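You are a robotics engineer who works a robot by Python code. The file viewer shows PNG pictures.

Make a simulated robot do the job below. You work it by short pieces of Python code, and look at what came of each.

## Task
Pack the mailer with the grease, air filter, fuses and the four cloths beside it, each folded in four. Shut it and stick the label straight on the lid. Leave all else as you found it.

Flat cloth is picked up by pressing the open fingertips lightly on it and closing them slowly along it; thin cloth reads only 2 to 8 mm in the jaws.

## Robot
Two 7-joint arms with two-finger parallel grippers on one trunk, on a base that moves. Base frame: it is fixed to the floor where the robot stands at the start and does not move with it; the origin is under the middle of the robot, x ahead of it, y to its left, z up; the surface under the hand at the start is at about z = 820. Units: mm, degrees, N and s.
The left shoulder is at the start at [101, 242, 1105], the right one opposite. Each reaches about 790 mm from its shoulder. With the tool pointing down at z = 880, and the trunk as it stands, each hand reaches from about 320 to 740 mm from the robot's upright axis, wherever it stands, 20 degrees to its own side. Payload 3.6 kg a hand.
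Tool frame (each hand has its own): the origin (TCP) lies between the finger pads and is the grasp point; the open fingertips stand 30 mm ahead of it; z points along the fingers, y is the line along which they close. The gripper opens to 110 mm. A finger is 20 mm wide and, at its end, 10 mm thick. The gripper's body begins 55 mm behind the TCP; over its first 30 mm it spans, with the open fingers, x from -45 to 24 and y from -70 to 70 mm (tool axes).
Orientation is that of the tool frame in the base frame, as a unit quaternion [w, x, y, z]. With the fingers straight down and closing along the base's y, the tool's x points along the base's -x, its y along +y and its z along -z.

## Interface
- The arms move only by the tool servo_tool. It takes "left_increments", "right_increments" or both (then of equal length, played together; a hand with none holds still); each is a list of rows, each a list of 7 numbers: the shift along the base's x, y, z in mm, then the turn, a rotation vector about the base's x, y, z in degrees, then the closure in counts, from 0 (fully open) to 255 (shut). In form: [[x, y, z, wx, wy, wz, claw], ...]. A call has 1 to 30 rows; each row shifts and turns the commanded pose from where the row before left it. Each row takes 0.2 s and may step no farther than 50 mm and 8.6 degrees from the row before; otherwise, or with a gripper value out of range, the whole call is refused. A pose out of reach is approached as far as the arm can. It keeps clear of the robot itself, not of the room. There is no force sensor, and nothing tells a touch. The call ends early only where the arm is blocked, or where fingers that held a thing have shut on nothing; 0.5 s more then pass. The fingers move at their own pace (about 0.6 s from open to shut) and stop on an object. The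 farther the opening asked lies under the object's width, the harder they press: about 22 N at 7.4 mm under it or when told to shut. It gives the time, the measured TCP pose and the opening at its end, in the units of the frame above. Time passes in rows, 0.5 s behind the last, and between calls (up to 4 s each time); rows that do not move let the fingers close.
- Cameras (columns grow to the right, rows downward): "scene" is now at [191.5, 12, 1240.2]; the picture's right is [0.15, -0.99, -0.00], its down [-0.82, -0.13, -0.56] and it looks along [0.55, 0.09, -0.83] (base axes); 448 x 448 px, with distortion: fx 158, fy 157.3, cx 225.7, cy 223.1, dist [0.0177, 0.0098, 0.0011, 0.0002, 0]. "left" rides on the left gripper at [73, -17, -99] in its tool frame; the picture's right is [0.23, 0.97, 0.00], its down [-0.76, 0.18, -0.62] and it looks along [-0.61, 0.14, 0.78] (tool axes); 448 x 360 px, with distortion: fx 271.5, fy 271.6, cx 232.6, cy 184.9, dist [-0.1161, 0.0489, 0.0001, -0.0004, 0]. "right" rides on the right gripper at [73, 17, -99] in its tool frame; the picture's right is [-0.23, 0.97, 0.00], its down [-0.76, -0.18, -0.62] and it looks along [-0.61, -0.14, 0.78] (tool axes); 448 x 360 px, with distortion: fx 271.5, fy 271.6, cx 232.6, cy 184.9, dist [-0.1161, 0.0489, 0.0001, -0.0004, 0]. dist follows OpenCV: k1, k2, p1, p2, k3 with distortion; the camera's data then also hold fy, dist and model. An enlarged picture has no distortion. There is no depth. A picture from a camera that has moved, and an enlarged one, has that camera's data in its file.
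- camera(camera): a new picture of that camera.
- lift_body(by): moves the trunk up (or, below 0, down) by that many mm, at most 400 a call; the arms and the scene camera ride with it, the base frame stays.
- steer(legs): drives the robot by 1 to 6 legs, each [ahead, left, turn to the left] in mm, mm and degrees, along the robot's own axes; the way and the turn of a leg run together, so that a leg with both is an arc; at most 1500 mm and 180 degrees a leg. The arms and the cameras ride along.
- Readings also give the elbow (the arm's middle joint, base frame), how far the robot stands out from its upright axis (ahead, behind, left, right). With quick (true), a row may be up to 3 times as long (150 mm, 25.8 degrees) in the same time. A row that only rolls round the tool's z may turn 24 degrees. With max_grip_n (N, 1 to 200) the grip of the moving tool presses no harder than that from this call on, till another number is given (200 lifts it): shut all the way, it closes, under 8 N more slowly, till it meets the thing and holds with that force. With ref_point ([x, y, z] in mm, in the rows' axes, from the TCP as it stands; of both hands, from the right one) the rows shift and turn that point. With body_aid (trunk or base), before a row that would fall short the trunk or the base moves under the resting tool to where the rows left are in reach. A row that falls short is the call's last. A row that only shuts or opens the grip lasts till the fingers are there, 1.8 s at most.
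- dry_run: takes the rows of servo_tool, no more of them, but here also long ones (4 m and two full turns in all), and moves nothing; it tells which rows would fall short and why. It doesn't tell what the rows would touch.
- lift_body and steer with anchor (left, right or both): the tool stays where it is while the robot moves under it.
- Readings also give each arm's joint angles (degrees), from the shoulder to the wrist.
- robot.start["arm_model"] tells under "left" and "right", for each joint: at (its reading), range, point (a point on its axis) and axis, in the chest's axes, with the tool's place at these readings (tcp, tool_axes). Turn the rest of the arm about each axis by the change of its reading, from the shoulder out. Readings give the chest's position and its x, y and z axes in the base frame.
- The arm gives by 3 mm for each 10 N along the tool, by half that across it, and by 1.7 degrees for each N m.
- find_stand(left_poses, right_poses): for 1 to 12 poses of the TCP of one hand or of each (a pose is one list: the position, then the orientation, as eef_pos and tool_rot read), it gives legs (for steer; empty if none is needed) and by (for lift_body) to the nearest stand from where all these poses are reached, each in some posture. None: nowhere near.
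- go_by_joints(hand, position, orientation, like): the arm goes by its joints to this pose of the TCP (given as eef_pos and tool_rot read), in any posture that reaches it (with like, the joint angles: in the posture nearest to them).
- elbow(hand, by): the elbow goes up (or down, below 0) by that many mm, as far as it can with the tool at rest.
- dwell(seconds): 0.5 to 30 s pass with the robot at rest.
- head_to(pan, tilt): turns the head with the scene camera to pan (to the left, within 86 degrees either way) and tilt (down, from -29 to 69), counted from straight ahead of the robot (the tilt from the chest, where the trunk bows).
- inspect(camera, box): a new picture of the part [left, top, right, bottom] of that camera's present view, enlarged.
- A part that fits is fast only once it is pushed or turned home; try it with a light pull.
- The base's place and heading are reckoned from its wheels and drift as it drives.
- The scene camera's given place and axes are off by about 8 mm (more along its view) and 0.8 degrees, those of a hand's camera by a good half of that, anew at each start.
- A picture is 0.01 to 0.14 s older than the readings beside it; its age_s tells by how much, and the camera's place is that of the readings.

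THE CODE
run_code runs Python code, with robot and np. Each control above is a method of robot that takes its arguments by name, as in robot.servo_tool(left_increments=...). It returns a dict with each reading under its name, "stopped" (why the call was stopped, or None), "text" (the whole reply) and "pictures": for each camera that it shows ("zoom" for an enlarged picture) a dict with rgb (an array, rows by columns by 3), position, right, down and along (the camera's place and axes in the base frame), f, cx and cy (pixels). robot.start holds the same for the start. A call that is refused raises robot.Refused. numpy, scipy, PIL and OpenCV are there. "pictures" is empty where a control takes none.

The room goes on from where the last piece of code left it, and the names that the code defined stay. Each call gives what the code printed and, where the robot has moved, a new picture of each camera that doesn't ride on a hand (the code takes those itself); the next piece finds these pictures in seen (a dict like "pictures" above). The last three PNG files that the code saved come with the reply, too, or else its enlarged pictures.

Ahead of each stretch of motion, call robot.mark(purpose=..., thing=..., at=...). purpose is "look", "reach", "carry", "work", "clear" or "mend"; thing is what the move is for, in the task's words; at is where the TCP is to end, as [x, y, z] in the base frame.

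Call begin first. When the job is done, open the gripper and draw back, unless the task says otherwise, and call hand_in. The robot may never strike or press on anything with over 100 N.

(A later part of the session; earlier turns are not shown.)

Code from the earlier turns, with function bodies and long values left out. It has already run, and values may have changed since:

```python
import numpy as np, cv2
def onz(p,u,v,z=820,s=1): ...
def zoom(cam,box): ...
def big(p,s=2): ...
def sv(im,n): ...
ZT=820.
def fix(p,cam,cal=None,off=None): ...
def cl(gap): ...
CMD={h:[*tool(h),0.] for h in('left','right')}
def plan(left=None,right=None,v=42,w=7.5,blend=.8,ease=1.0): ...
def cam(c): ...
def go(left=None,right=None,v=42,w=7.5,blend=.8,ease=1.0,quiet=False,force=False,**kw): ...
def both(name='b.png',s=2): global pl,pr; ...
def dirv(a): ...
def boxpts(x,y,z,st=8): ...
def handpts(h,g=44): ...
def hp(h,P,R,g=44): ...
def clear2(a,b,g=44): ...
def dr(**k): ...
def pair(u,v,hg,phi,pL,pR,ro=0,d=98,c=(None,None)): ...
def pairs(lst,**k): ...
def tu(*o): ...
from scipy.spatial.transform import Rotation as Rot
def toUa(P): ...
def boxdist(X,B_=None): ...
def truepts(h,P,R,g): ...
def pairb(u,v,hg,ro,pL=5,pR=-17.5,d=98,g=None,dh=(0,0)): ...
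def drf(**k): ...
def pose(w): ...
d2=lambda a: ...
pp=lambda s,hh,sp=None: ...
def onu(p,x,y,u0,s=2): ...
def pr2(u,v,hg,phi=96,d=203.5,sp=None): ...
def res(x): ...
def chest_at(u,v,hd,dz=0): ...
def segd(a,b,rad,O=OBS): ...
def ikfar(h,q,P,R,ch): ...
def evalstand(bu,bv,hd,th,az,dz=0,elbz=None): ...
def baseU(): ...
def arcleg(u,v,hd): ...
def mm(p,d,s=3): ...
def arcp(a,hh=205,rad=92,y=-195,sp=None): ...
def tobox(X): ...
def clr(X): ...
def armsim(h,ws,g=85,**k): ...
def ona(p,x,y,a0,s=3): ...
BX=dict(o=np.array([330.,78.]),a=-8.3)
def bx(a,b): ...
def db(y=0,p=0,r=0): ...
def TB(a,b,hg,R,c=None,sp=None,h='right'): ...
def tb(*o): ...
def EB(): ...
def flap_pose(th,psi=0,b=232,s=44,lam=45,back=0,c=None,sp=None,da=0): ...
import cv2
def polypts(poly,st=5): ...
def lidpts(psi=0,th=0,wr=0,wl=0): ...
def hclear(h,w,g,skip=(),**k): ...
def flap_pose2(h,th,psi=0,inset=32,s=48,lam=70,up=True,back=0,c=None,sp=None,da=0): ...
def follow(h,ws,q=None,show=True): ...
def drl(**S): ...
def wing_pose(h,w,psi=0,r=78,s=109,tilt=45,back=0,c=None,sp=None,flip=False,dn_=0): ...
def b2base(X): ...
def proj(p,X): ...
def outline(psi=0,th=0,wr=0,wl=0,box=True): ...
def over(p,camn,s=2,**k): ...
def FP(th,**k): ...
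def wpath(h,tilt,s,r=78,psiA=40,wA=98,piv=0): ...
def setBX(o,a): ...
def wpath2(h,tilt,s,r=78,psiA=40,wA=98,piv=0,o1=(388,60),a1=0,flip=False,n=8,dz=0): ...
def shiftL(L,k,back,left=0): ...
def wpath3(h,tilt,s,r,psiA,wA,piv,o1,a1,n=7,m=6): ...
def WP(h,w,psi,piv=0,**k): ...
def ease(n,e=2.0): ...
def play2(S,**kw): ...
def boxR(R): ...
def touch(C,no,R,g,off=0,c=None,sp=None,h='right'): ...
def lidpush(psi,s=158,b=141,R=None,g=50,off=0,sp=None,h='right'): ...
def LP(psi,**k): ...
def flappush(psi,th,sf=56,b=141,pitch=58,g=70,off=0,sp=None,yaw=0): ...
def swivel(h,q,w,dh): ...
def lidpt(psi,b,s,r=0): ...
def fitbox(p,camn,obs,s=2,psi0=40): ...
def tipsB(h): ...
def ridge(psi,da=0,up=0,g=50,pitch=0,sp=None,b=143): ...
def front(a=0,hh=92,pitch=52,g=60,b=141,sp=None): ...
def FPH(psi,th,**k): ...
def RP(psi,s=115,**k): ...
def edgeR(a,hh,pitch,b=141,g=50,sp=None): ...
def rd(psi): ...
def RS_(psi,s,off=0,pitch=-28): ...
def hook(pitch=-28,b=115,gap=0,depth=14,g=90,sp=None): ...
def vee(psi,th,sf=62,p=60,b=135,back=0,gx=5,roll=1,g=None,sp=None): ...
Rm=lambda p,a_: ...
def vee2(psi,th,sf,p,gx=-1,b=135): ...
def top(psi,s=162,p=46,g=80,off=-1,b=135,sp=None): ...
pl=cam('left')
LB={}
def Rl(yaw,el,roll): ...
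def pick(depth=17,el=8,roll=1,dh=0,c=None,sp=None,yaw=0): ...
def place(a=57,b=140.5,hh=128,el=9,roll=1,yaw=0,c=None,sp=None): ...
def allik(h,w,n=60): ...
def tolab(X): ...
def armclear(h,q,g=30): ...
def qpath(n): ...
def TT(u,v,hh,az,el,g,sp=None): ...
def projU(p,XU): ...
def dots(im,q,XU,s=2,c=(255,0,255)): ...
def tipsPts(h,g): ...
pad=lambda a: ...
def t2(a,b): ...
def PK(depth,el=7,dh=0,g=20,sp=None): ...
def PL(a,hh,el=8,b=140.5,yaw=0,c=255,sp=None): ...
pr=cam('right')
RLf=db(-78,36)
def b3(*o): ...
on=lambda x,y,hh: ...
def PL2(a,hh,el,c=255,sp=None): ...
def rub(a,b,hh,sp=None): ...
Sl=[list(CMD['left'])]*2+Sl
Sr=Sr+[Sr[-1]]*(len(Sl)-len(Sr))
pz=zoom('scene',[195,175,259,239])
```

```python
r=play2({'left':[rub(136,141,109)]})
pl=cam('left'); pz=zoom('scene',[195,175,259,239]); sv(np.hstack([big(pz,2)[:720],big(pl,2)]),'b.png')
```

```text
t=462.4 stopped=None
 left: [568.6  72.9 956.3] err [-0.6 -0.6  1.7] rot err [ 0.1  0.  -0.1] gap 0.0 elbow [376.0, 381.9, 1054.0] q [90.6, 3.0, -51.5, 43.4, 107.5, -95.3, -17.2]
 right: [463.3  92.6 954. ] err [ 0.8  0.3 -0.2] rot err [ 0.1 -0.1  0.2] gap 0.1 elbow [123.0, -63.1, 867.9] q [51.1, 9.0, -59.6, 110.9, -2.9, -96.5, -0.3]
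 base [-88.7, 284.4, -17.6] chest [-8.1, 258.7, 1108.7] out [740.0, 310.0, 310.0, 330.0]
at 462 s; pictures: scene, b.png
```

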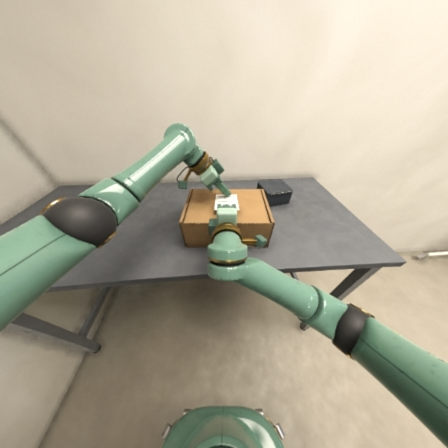

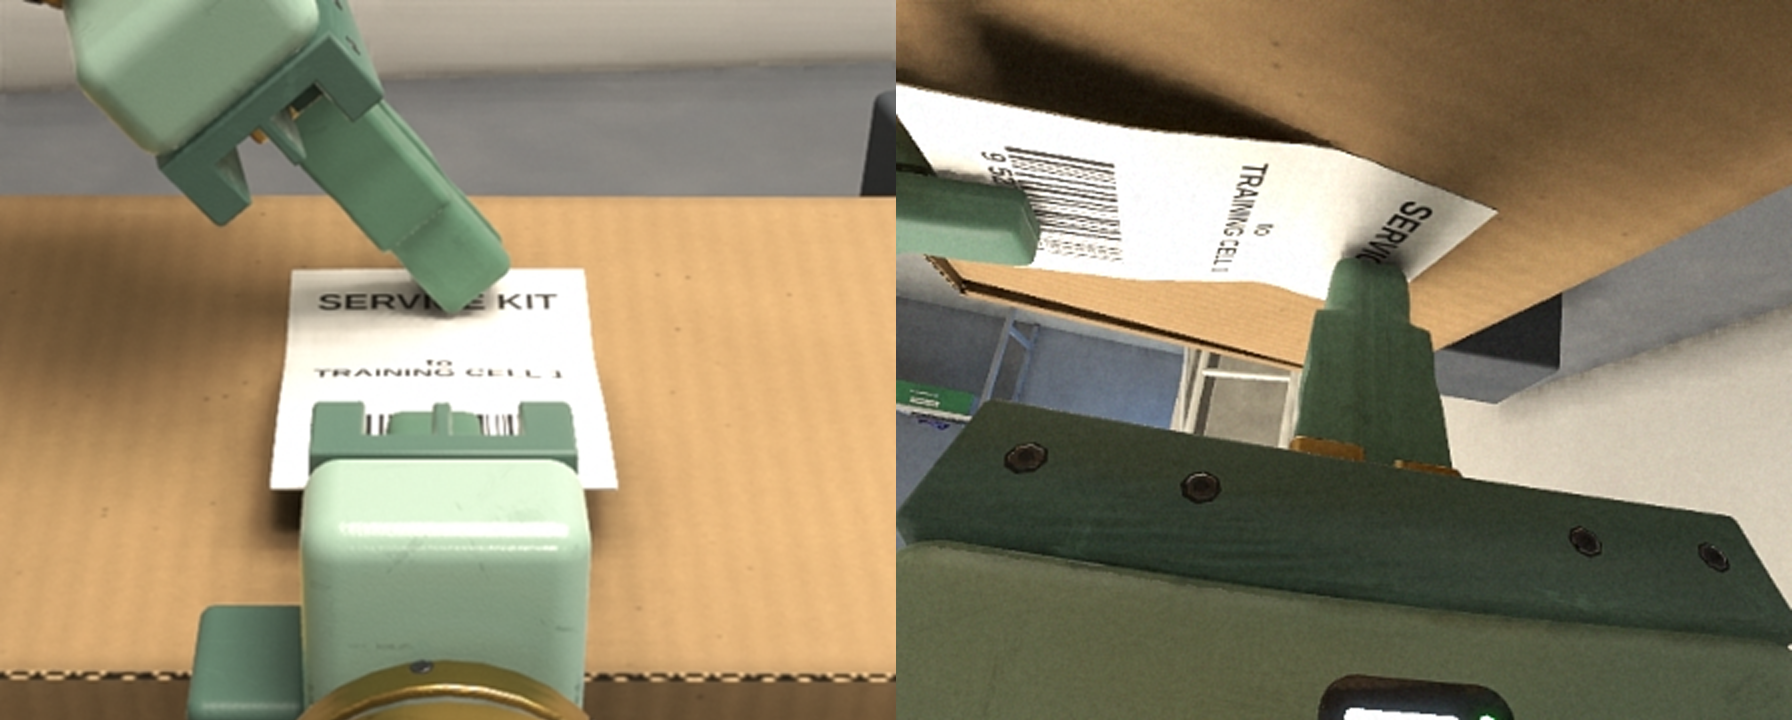

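```python
Sr=[PL2(58.5,127,9,cl(13)),PL2(58.5,130,9,cl(13)),PL2(58.5,131,9,cl(13)),PL2(52,132,9,cl(13)),PL2(38,134,9,cl(13)),PL2(20,137,9,cl(13)),PL2(0,141,9,cl(16)),PL2(-12,145,9,cl(20))]
print(follow('right',Sr)[-1])
robot.mark(purpose='clear',thing='label: let go of its near end',at=[float(x) for x in Sr[-1][0]])
r=play2({'right':Sr})
both(); pz=zoom('scene',[195,175,259,239]); sv(np.hstack([big(pz,2)[:720],big(pl,2)]),'b.png'); sv(big(pr,2),'s.png')
```

```text
(0, array([  44.,    7.,  -61.,  124.,   -4., -109.,   -3.]), array([105., -15.,  25.]))
t=464.5 stopped=None
 left: [568.6  73.2 956. ] err [-0.6 -0.3  1.4] rot err [ 0.   0.1 -0.1] gap 0.0 elbow [376.0, 381.9, 1054.0] q [90.6, 3.0, -51.4, 43.4, 107.5, -95.4, -17.2]
 right: [395.4 114.2 974.1] err [0.1 0.4 0.4] rot err [-0.1 -0.   0.3] gap 20.4 elbow [97.9, -39.9, 843.0] q [44.2, 6.5, -60.8, 124.6, -3.7, -109.0, -3.0]
 base [-88.7, 284.4, -17.6] chest [-8.3, 258.7, 1108.0] out [740.0, 310.0, 310.0, 330.0]
at 464 s; pictures: scene, b.png, s.png
```

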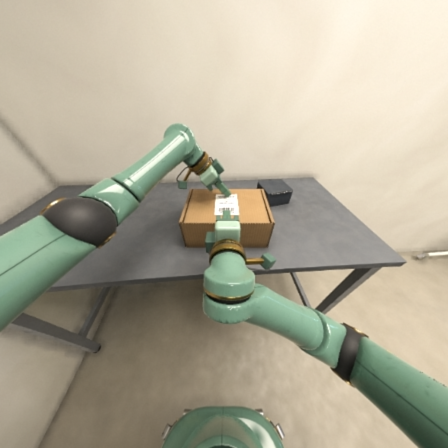

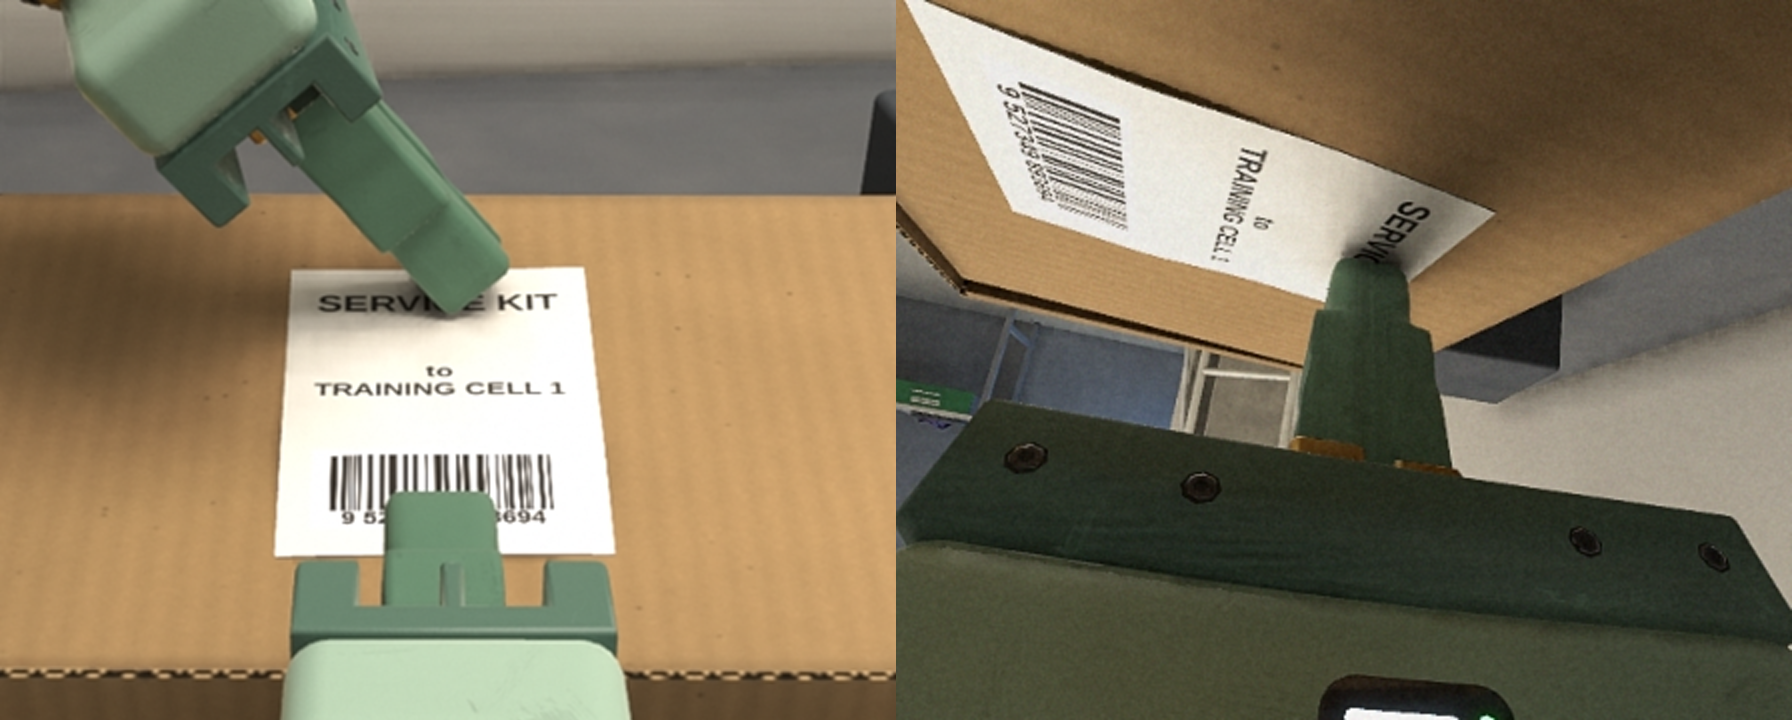

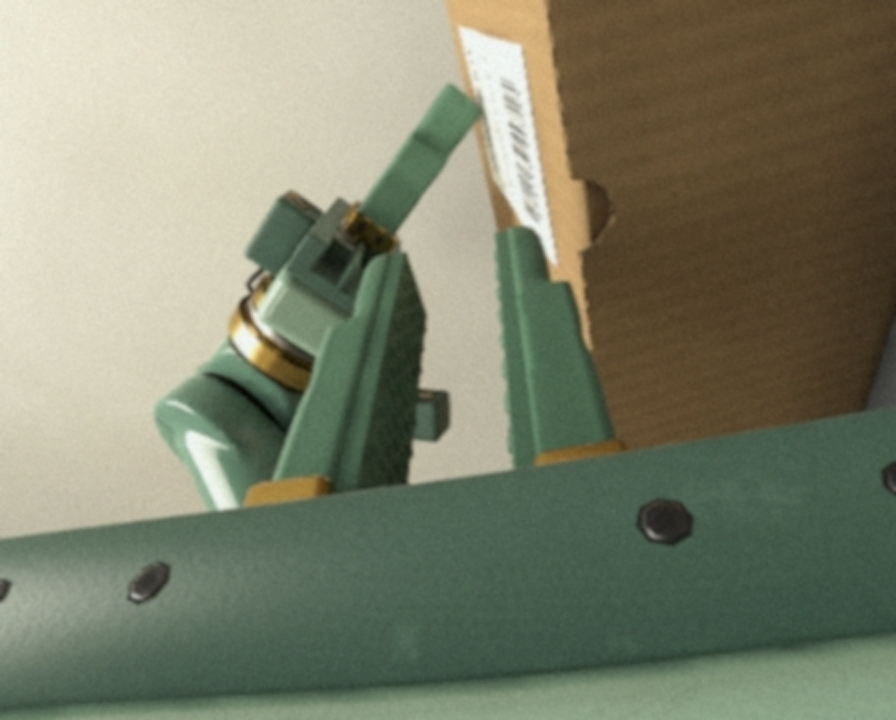

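```python
ref=zoom('scene',[170,175,290,255])
robot.mark(purpose='work',thing='label: rub it down onto the lid',at=[float(x) for x in rub(48,141,109)[0]])
r=play2({'left':[rub(a,141,109.3) for a in (132,122,111)]})
pl=cam('left'); pz=zoom('scene',[170,175,290,255]); sv(np.hstack([big(ref,2)[100:820],big(pz,2)[100:820]]),'b.png'); sv(big(pl,2),'s.png')
```

```text
t=465.4 stopped=None
 left: [545.8  81.1 955.5] err [ 0.4 -0.1  0.6] rot err [ 0.  -0.2  0.1] gap 0.0 elbow [381.1, 409.9, 1034.1] q [87.0, 8.2, -52.6, 57.6, 107.3, -95.9, -8.9]
 right: [395.9 114.1 974. ] err [0.6 0.3 0.3] rot err [-0.   0.   0.2] gap 20.4 elbow [98.9, -40.0, 843.1] q [44.2, 6.5, -60.8, 124.5, -3.8, -109.0, -3.0]
 base [-88.7, 284.4, -17.6] chest [-7.9, 258.7, 1108.0] out [720.0, 310.0, 340.0, 330.0]
at 466 s; pictures: scene, b.png, s.png
```

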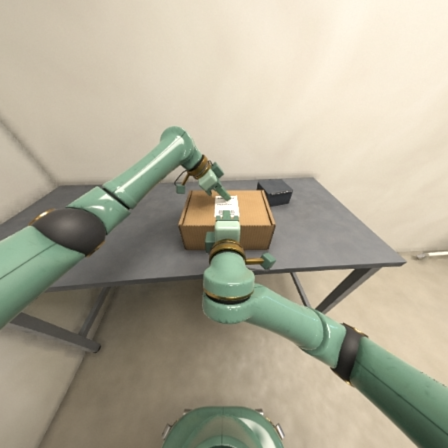

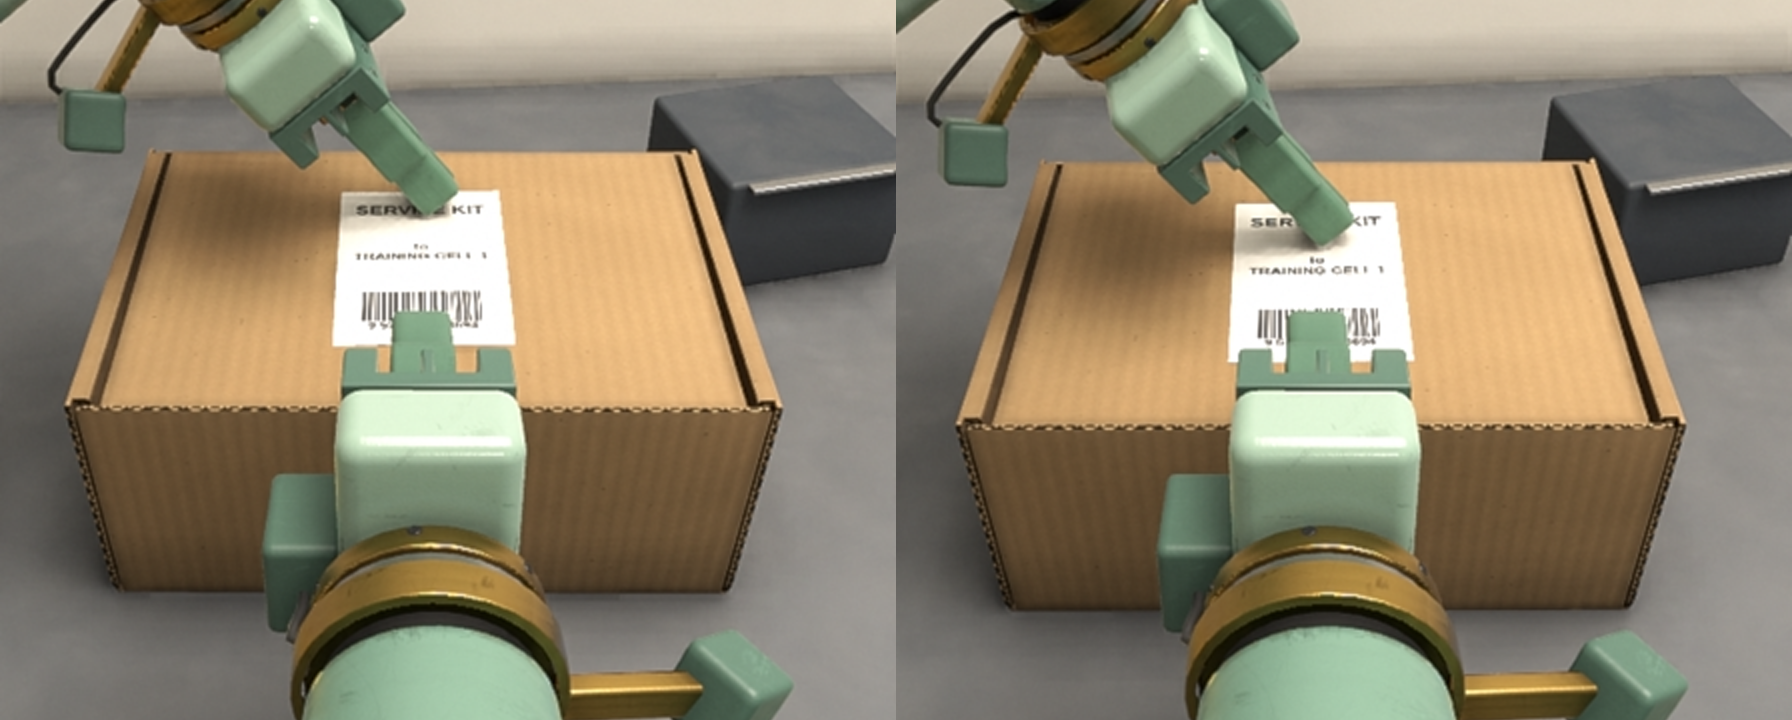

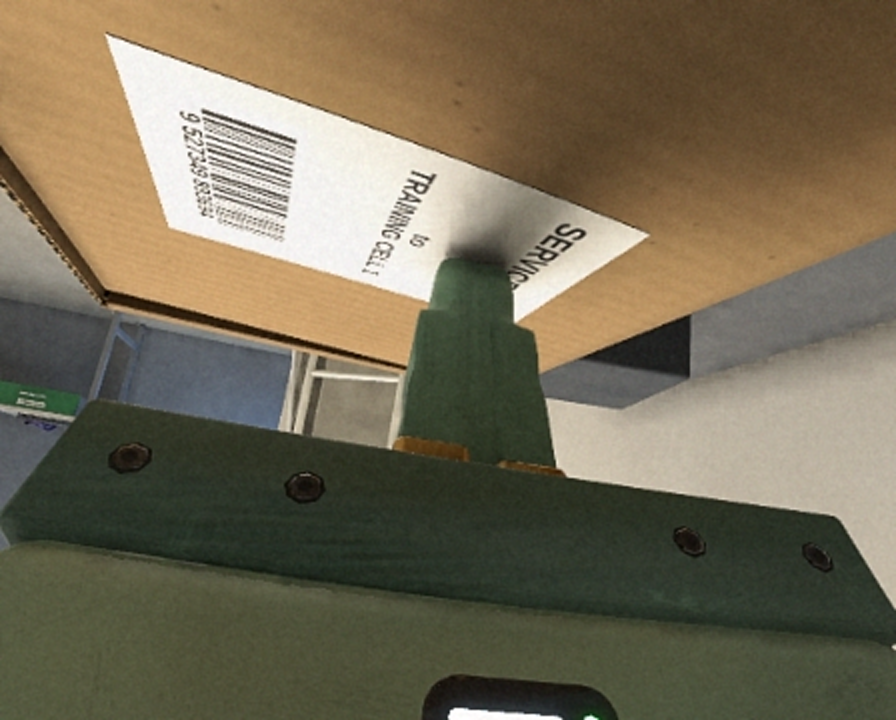

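```python
x,e=fitbox(pz,'scene',[((0,0,112),(1687-896,527)),((0,281,112),(957-896,525)),((0,0,0),(1630-896,708)),((0,281,0),(1011-896,710)),((194,0,112),(1595-896,260)),((194,281,112),(1044-896,260))],psi0=90); print(x,e)
assert np.abs(e).max()<7 and np.linalg.norm(x[:2]-BX['o'])<20
a_now=tipsB('left'); setBX(x[:2],x[2]); a_c=111+(tipsB('left')-a_now)[0]; print(a_c)
Sl=[rub(a_c,141,115)]
for a in (100,77,53): Sl+=[rub(a+6,141,119),rub(a,141,116),rub(a,141,110.5),rub(a,141,108),rub(a,141,108),rub(a,141,115)]
Sl=Sl[:-1]
Sr=plan(right=[TB(-25,90,175,Rl(BX['a']+6,12,-1),cl(45)),TB(-20,-50,200,Rl(BX['a']+16,14,-1),cl(90))],v=26)[0]['right']; print(len(Sr),len(Sl))
Sr=Sr+[Sr[-1]]*(len(Sl)-len(Sr)); F=follow('right',Sr); print(max(f[0] for f in F),F[-1],min(clear2(a,b,45) for a,b in zip(Sl,Sr)),min(armclear('right',f[1],60)['box'] for f in F[1:]))
robot.mark(purpose='work',thing='label: press it down along its length',at=[float(x) for x in Sl[-1][0]])
r=play2({'left':Sl,'right':Sr})
pl=cam('left'); pz=zoom('scene',[170,175,290,255]); sv(np.hstack([big(pz,2)[100:820],big(pl,2)]),'b.png')
```

```text
[380.3  67.8  -3.3  90. ] [-2. -1.  2.  1.  2. -1. -2. -3.  1.  4. -1.  4.]
121.2
10 18
33 (28, array([  37.,  -21.,   20.,  142.,   61., -121.,  -81.]), array([ 82., 100.,  26.])) 63.7344904307284 24
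Traceback (most recent call last):
  File "code270", line 10, in <module>
    r=play2({'left':Sl,'right':Sr})
  File "code200", line 10, in play2
    rows={h:torows(CMD[h],S[h]) for h in S}; check(S,rows); return play(S,rows,**kw)
                                             ~~~~~^^^^^^^^
  File "code16", line 31, in check
    if 'fall short' in t or 'every row is in reach' not in t: raise RuntimeError(t)
                                                              ^^^^^^^^^^^^^^^^^^^^^
RuntimeError: right hand would fall short: row 5, 6, 7, 8, 9, 10 (row 5: joint 4 at its end (1 is at the shoulder); short by 11.0 mm and 1.0 degrees; the last pose is in reach with the trunk moved by 50.0 mm; with body_aid the robot looks for a place from which the rows are in reach)
at 466 s; pictures: scene
```

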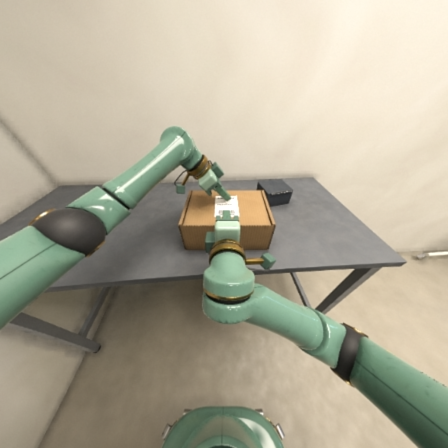

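```python
Sr=plan(right=[TB(5,80,178,Rl(BX['a']+2,9,-1),cl(45)),TB(50,-130,195,Rl(BX['a']+10,10,-1),cl(90))],v=26)[0]['right']
Sr=Sr+[Sr[-1]]*(len(Sl)-len(Sr)); F=follow('right',Sr); c2=min(clear2(a,b,45) for a,b in zip(Sl,Sr)); cb=min(armclear('right',f[1],(255-w[2])/255*110)['box'] for f,w in zip(F,Sr)); print(max(f[0] for f in F),F[-1],c2,cb)
assert c2>30 and cb>8
robot.mark(purpose='work',thing='label: press it down along its length',at=[float(x) for x in Sl[-1][0]])
r=play2({'left':Sl,'right':Sr})
pl=cam('left'); pz=zoom('scene',[170,175,290,255]); sv(np.hstack([big(pz,2)[100:820],big(pl,2)]),'b.png')
```

```text
0 (0, array([ 38.,  66., -26., 133.,  29., -55., -17.]), array([  -5., -279.,  172.])) 53.88249426921345 12
t=469.2 stopped=None
 left: [480.1 100.9 954.3] err [-0.3 -0.8  0.7] rot err [-0.1 -0.1  0.1] gap 0.0 elbow [381.0, 461.0, 1007.1] q [81.5, 17.3, -55.4, 82.9, 106.9, -95.6, 6.4]
 right: [ 362.5 -164.1 1024.8] err [0.  0.3 0.6] rot err [-0.2 -0.2  0. ] gap 88.3 elbow [-74.0, -271.2, 995.8] q [38.8, 67.4, -27.3, 133.0, 27.4, -55.0, -15.0]
 base [-88.7, 284.4, -17.6] chest [-8.1, 258.6, 1108.3] out [650.0, 310.0, 390.0, 600.0]
at 469 s; pictures: scene, b.png
```

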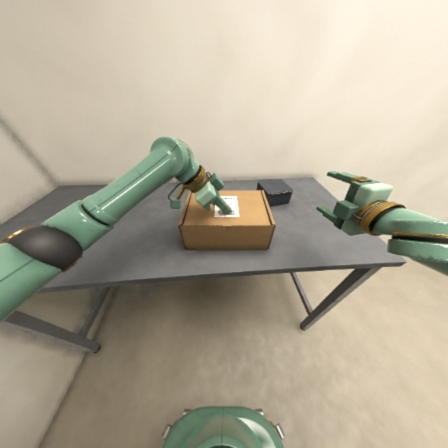

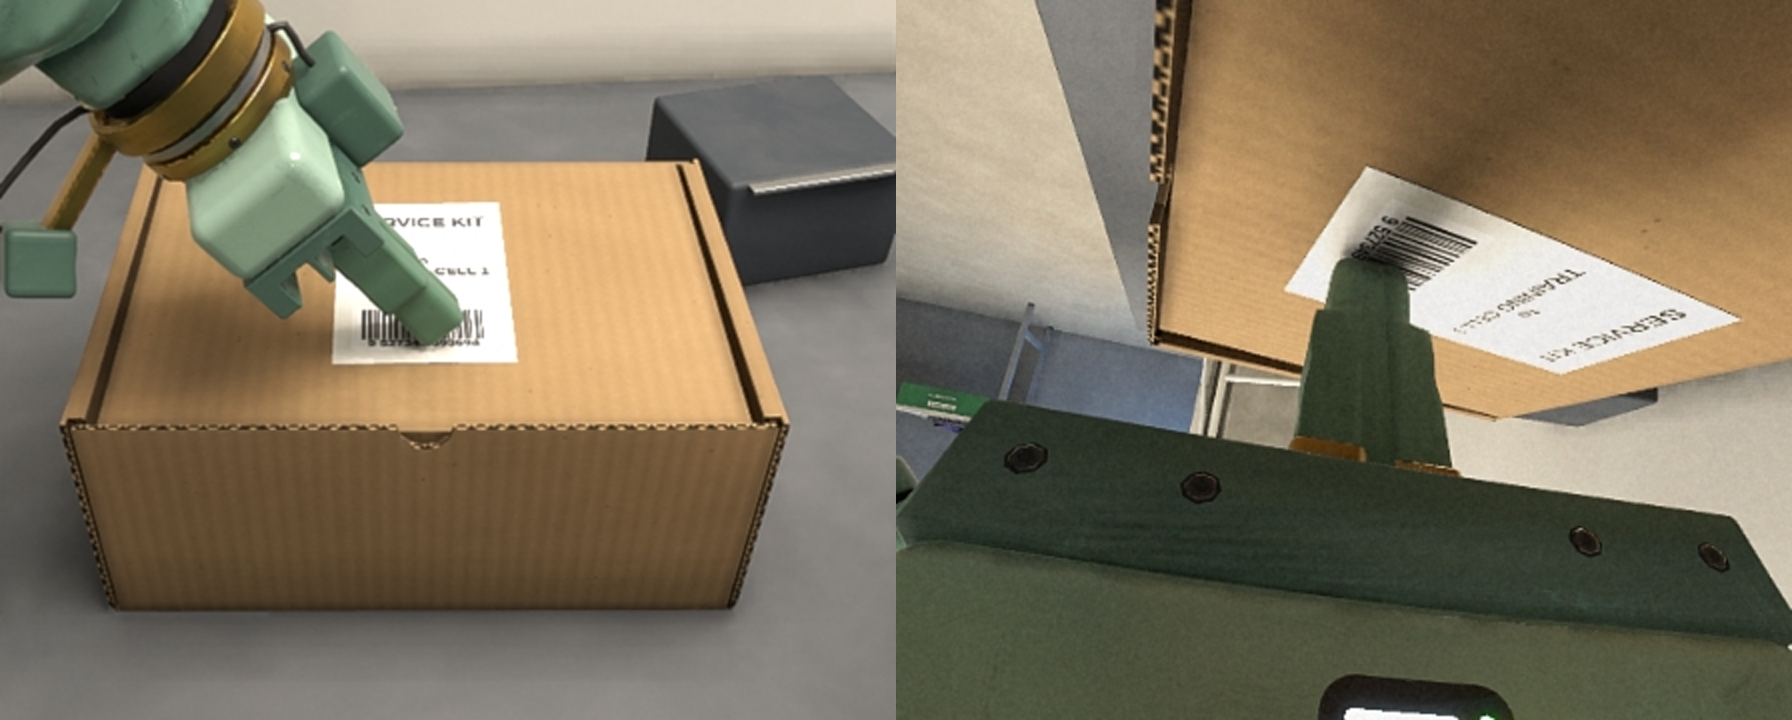

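```python
wl=[rub(53,150,135),TB(45,260,200,RLf,cl(40),h='left'),TB(30,390,235,db(-65,28),cl(90),h='left')]
robot.mark(purpose='clear',thing='mailer with its label',at=[float(x) for x in wl[-1][0]])
r=go(left=wl)
both(); pz=zoom('scene',[175,175,280,255]); zl=zoom('scene',[205,185,249,229]); sv(np.hstack([big(pz,2),big(zl,2)]),'s.png')
```

```text
t=471.3 stopped=None
 left: [ 530.1  350.  1077.3] err [-0.3  0.2 -0.2] rot err [ 0.   0.1 -0.1] gap 90.1 elbow [360.0, 631.1, 1098.9] q [97.4, 50.6, -54.7, 92.0, 137.8, -116.9, 17.7]
 right: [ 362.7 -164.1 1024.5] err [0.2 0.3 0.3] rot err [-0.2 -0.2  0. ] gap 88.3 elbow [-74.0, -271.2, 995.8] q [38.8, 67.4, -27.3, 133.0, 27.4, -55.0, -15.0]
 base [-88.7, 284.4, -17.6] chest [-7.9, 258.5, 1108.2] out [620.0, 310.0, 540.0, 600.0]
at 471 s; pictures: scene, b.png, s.png
```

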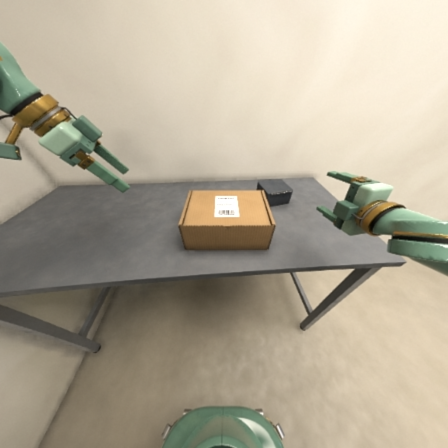

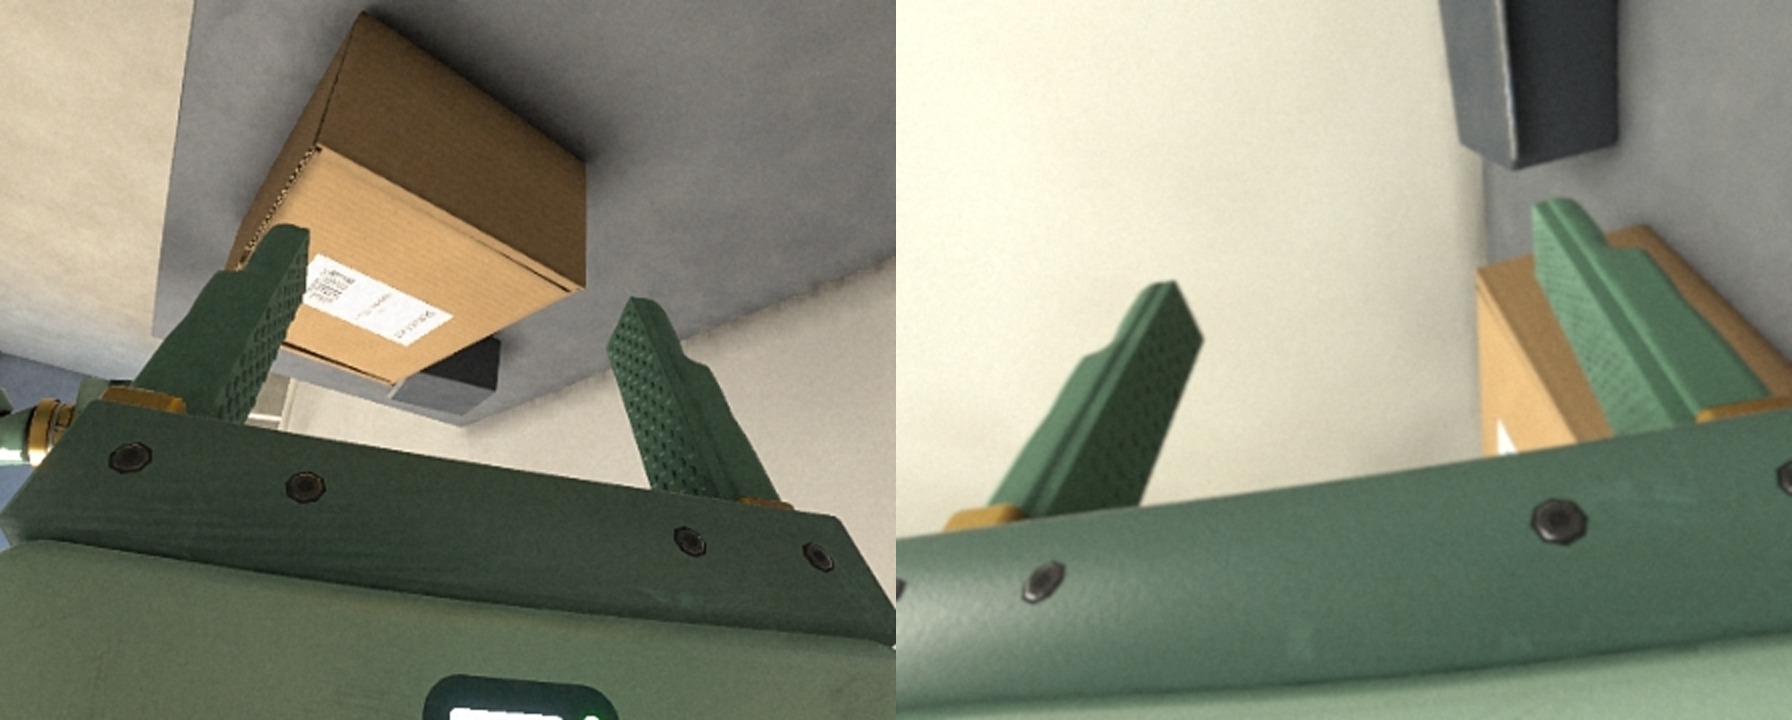

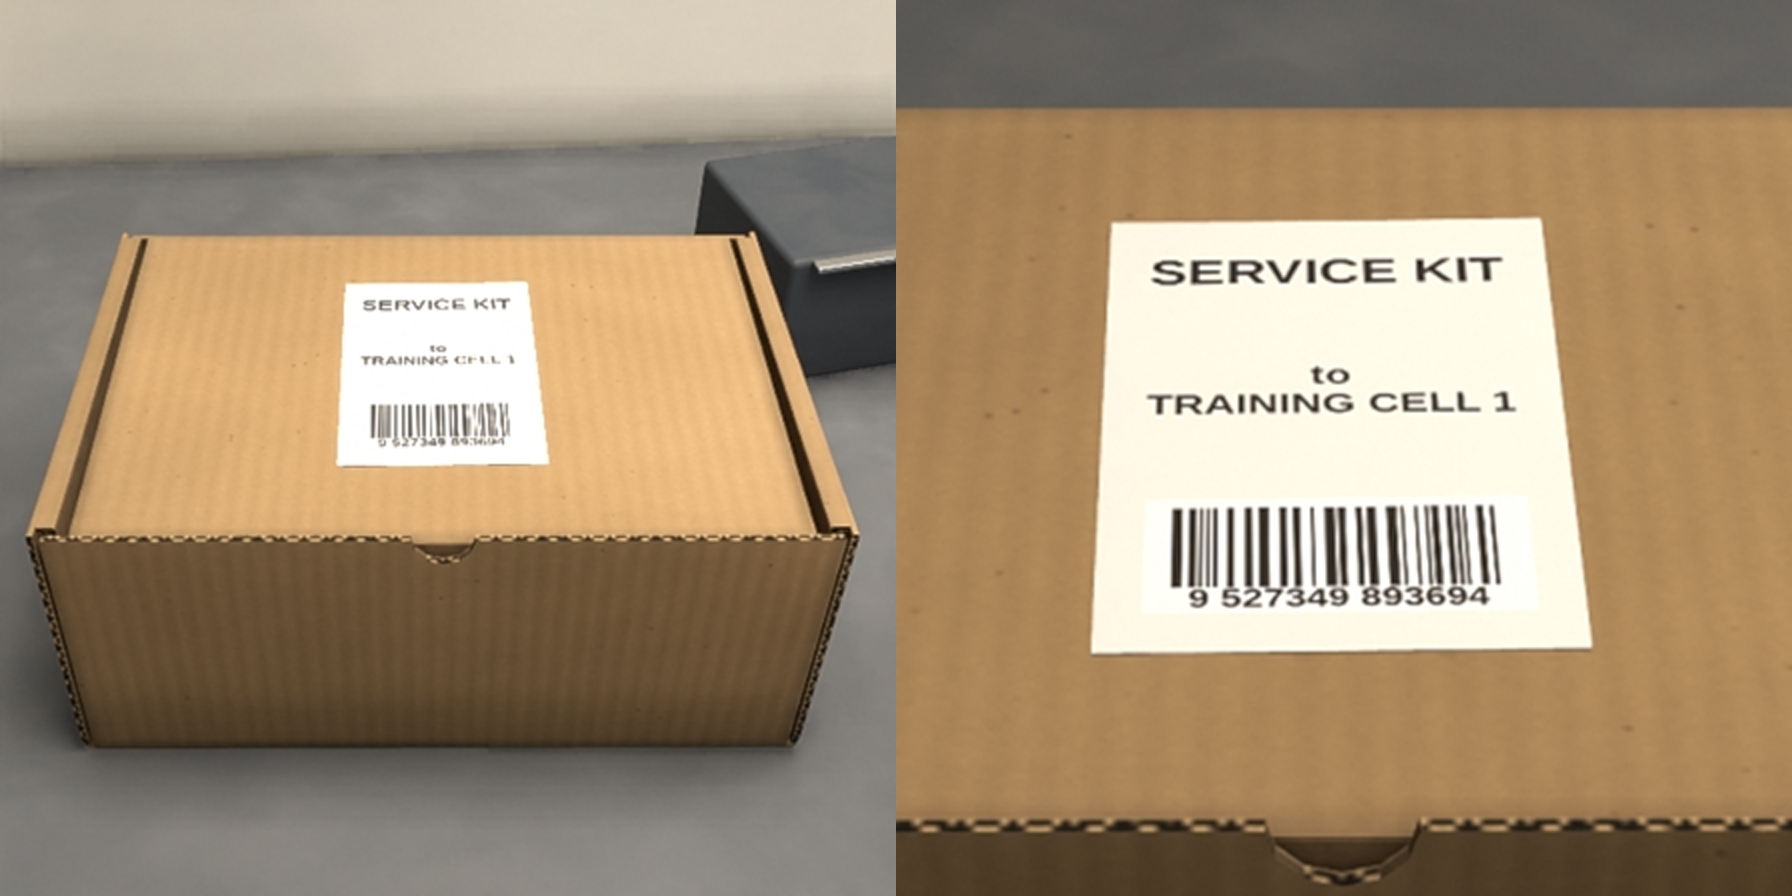

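```python
q=fix(zl,'scene'); on=lambda x,y,hh: tobox(toUa(onz(q,x-896,y,ZT+hh,2)))[0]
c={k:on(*v) for k,v in dict(FL=(1112,222,111.5),FR=(1541,217,111.5),NL=(1091,654,109.5),NR=(1592,648,109.5),BL=(897,109,112),BR=(1790,109,112)).items()}
ang=lambda a,b: np.degrees(np.arctan2(*(c[b]-c[a])[[1,0]]))
print({k:v.round(1) for k,v in c.items()})
lid=ang('BR','BL')-90; print('label vs lid',[round(x-lid,2) for x in (ang('NL','FL'),ang('NR','FR'),ang('FR','FL')-90,ang('NR','NL')-90)])
robot.dwell(seconds=4)
z2=zoom('scene',[175,175,280,255]); print('picture change',np.abs(cv2.GaussianBlur(z2['rgb'],(7,7),0).astype(float)-cv2.GaussianBlur(pz['rgb'],(7,7),0)).max())
z3=zoom('scene',[240,165,300,225]); im=big(z3,2).copy(); dots(im,fix(z3,'scene'),np.array([LB['barL'],LB['barR']]))
sv(np.hstack([big(z2,2),im]),'s.png')
```

```text
{'FL': array([157.1, 181.1, 111.5]), 'FR': array([158.9, 104.1, 111.5]), 'NL': array([ 39.9, 179. , 109.5]), 'NR': array([ 41.4, 102.4, 109.5]), 'BL': array([195. , 223.2, 112. ]), 'BR': array([195.3,  55.4, 112. ])}
label vs lid [np.float64(0.91), np.float64(0.71), np.float64(1.2), np.float64(1.0)]
picture change 14.0
at 475 s; pictures: scene, s.png
```

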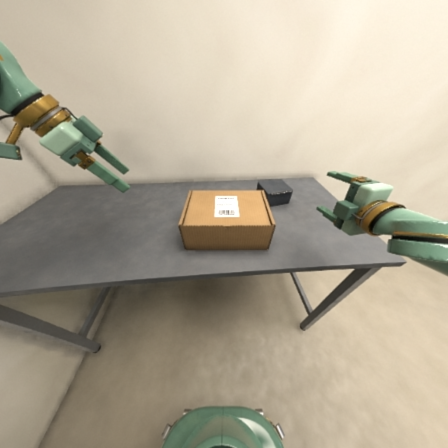

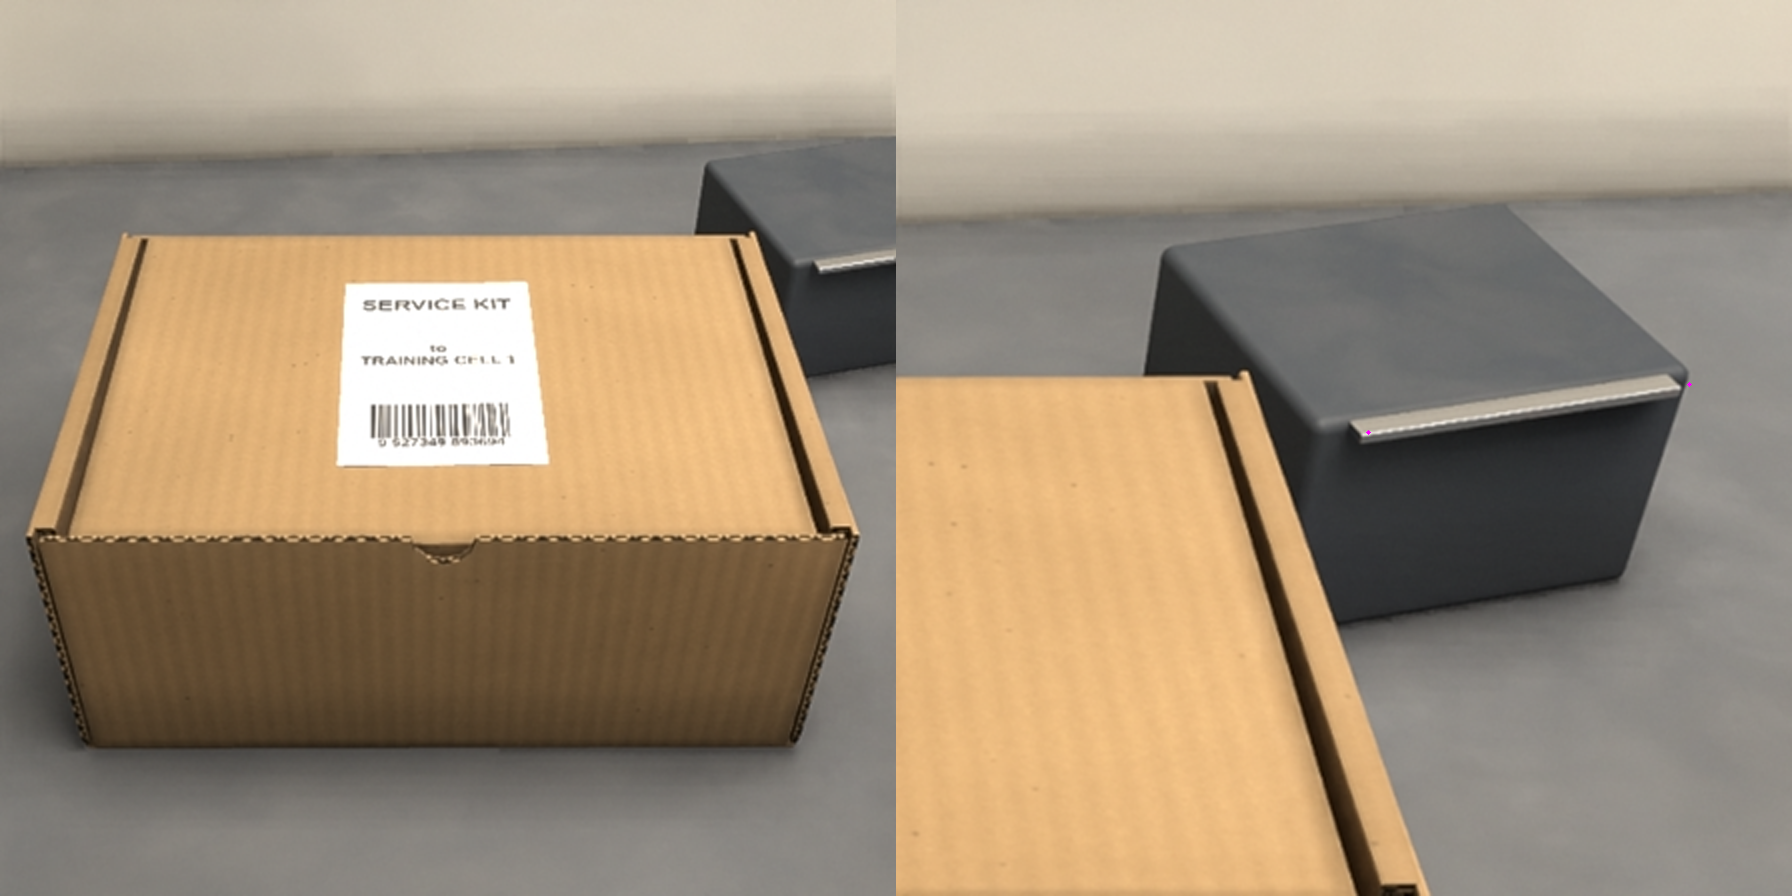

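```python
from PIL import Image
r = robot.camera(camera="scene")
p = r["pictures"]["scene"]
Image.fromarray(p["rgb"]).resize((896,896), Image.LANCZOS).save("/tmp/final_scene.png")
z = robot.inspect(camera="scene", box=[130,110,330,310])
Image.fromarray(z["pictures"]["zoom"]["rgb"]).save("/tmp/final_zoom.png")
print(r["text"][:1500])
```

```text
taken
at 475 s; pictures: final_scene.png, final_zoom.png
```

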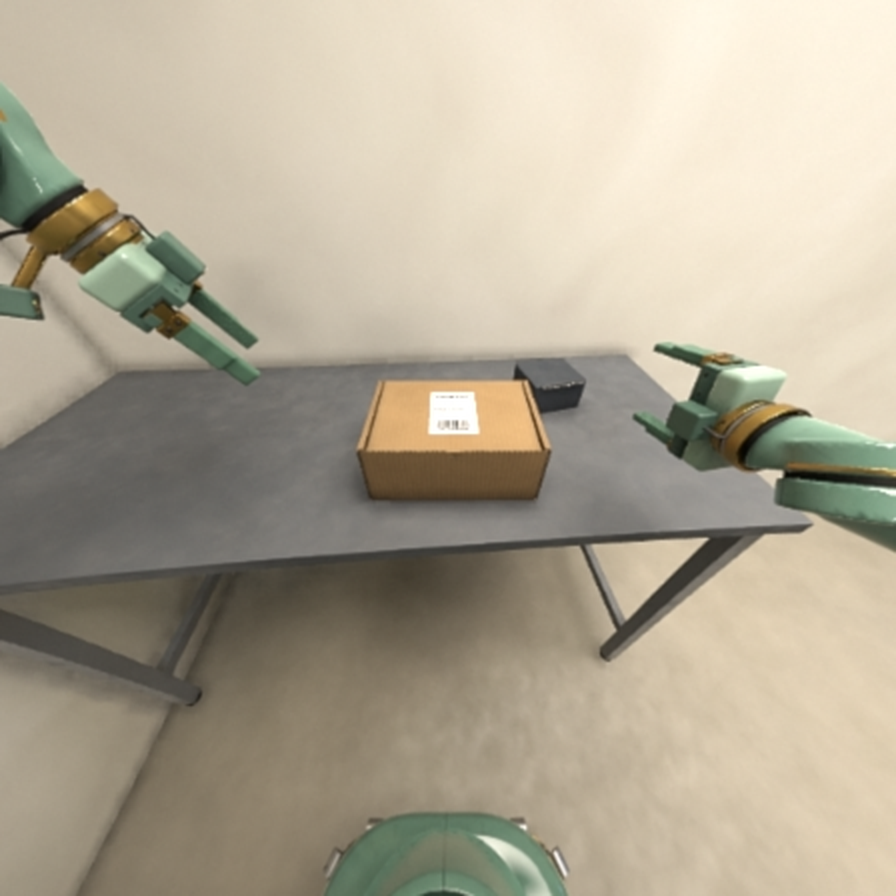

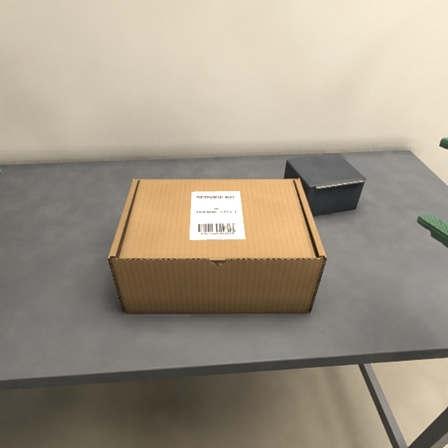

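Request:
hand_in()

```text
Handed in.
```

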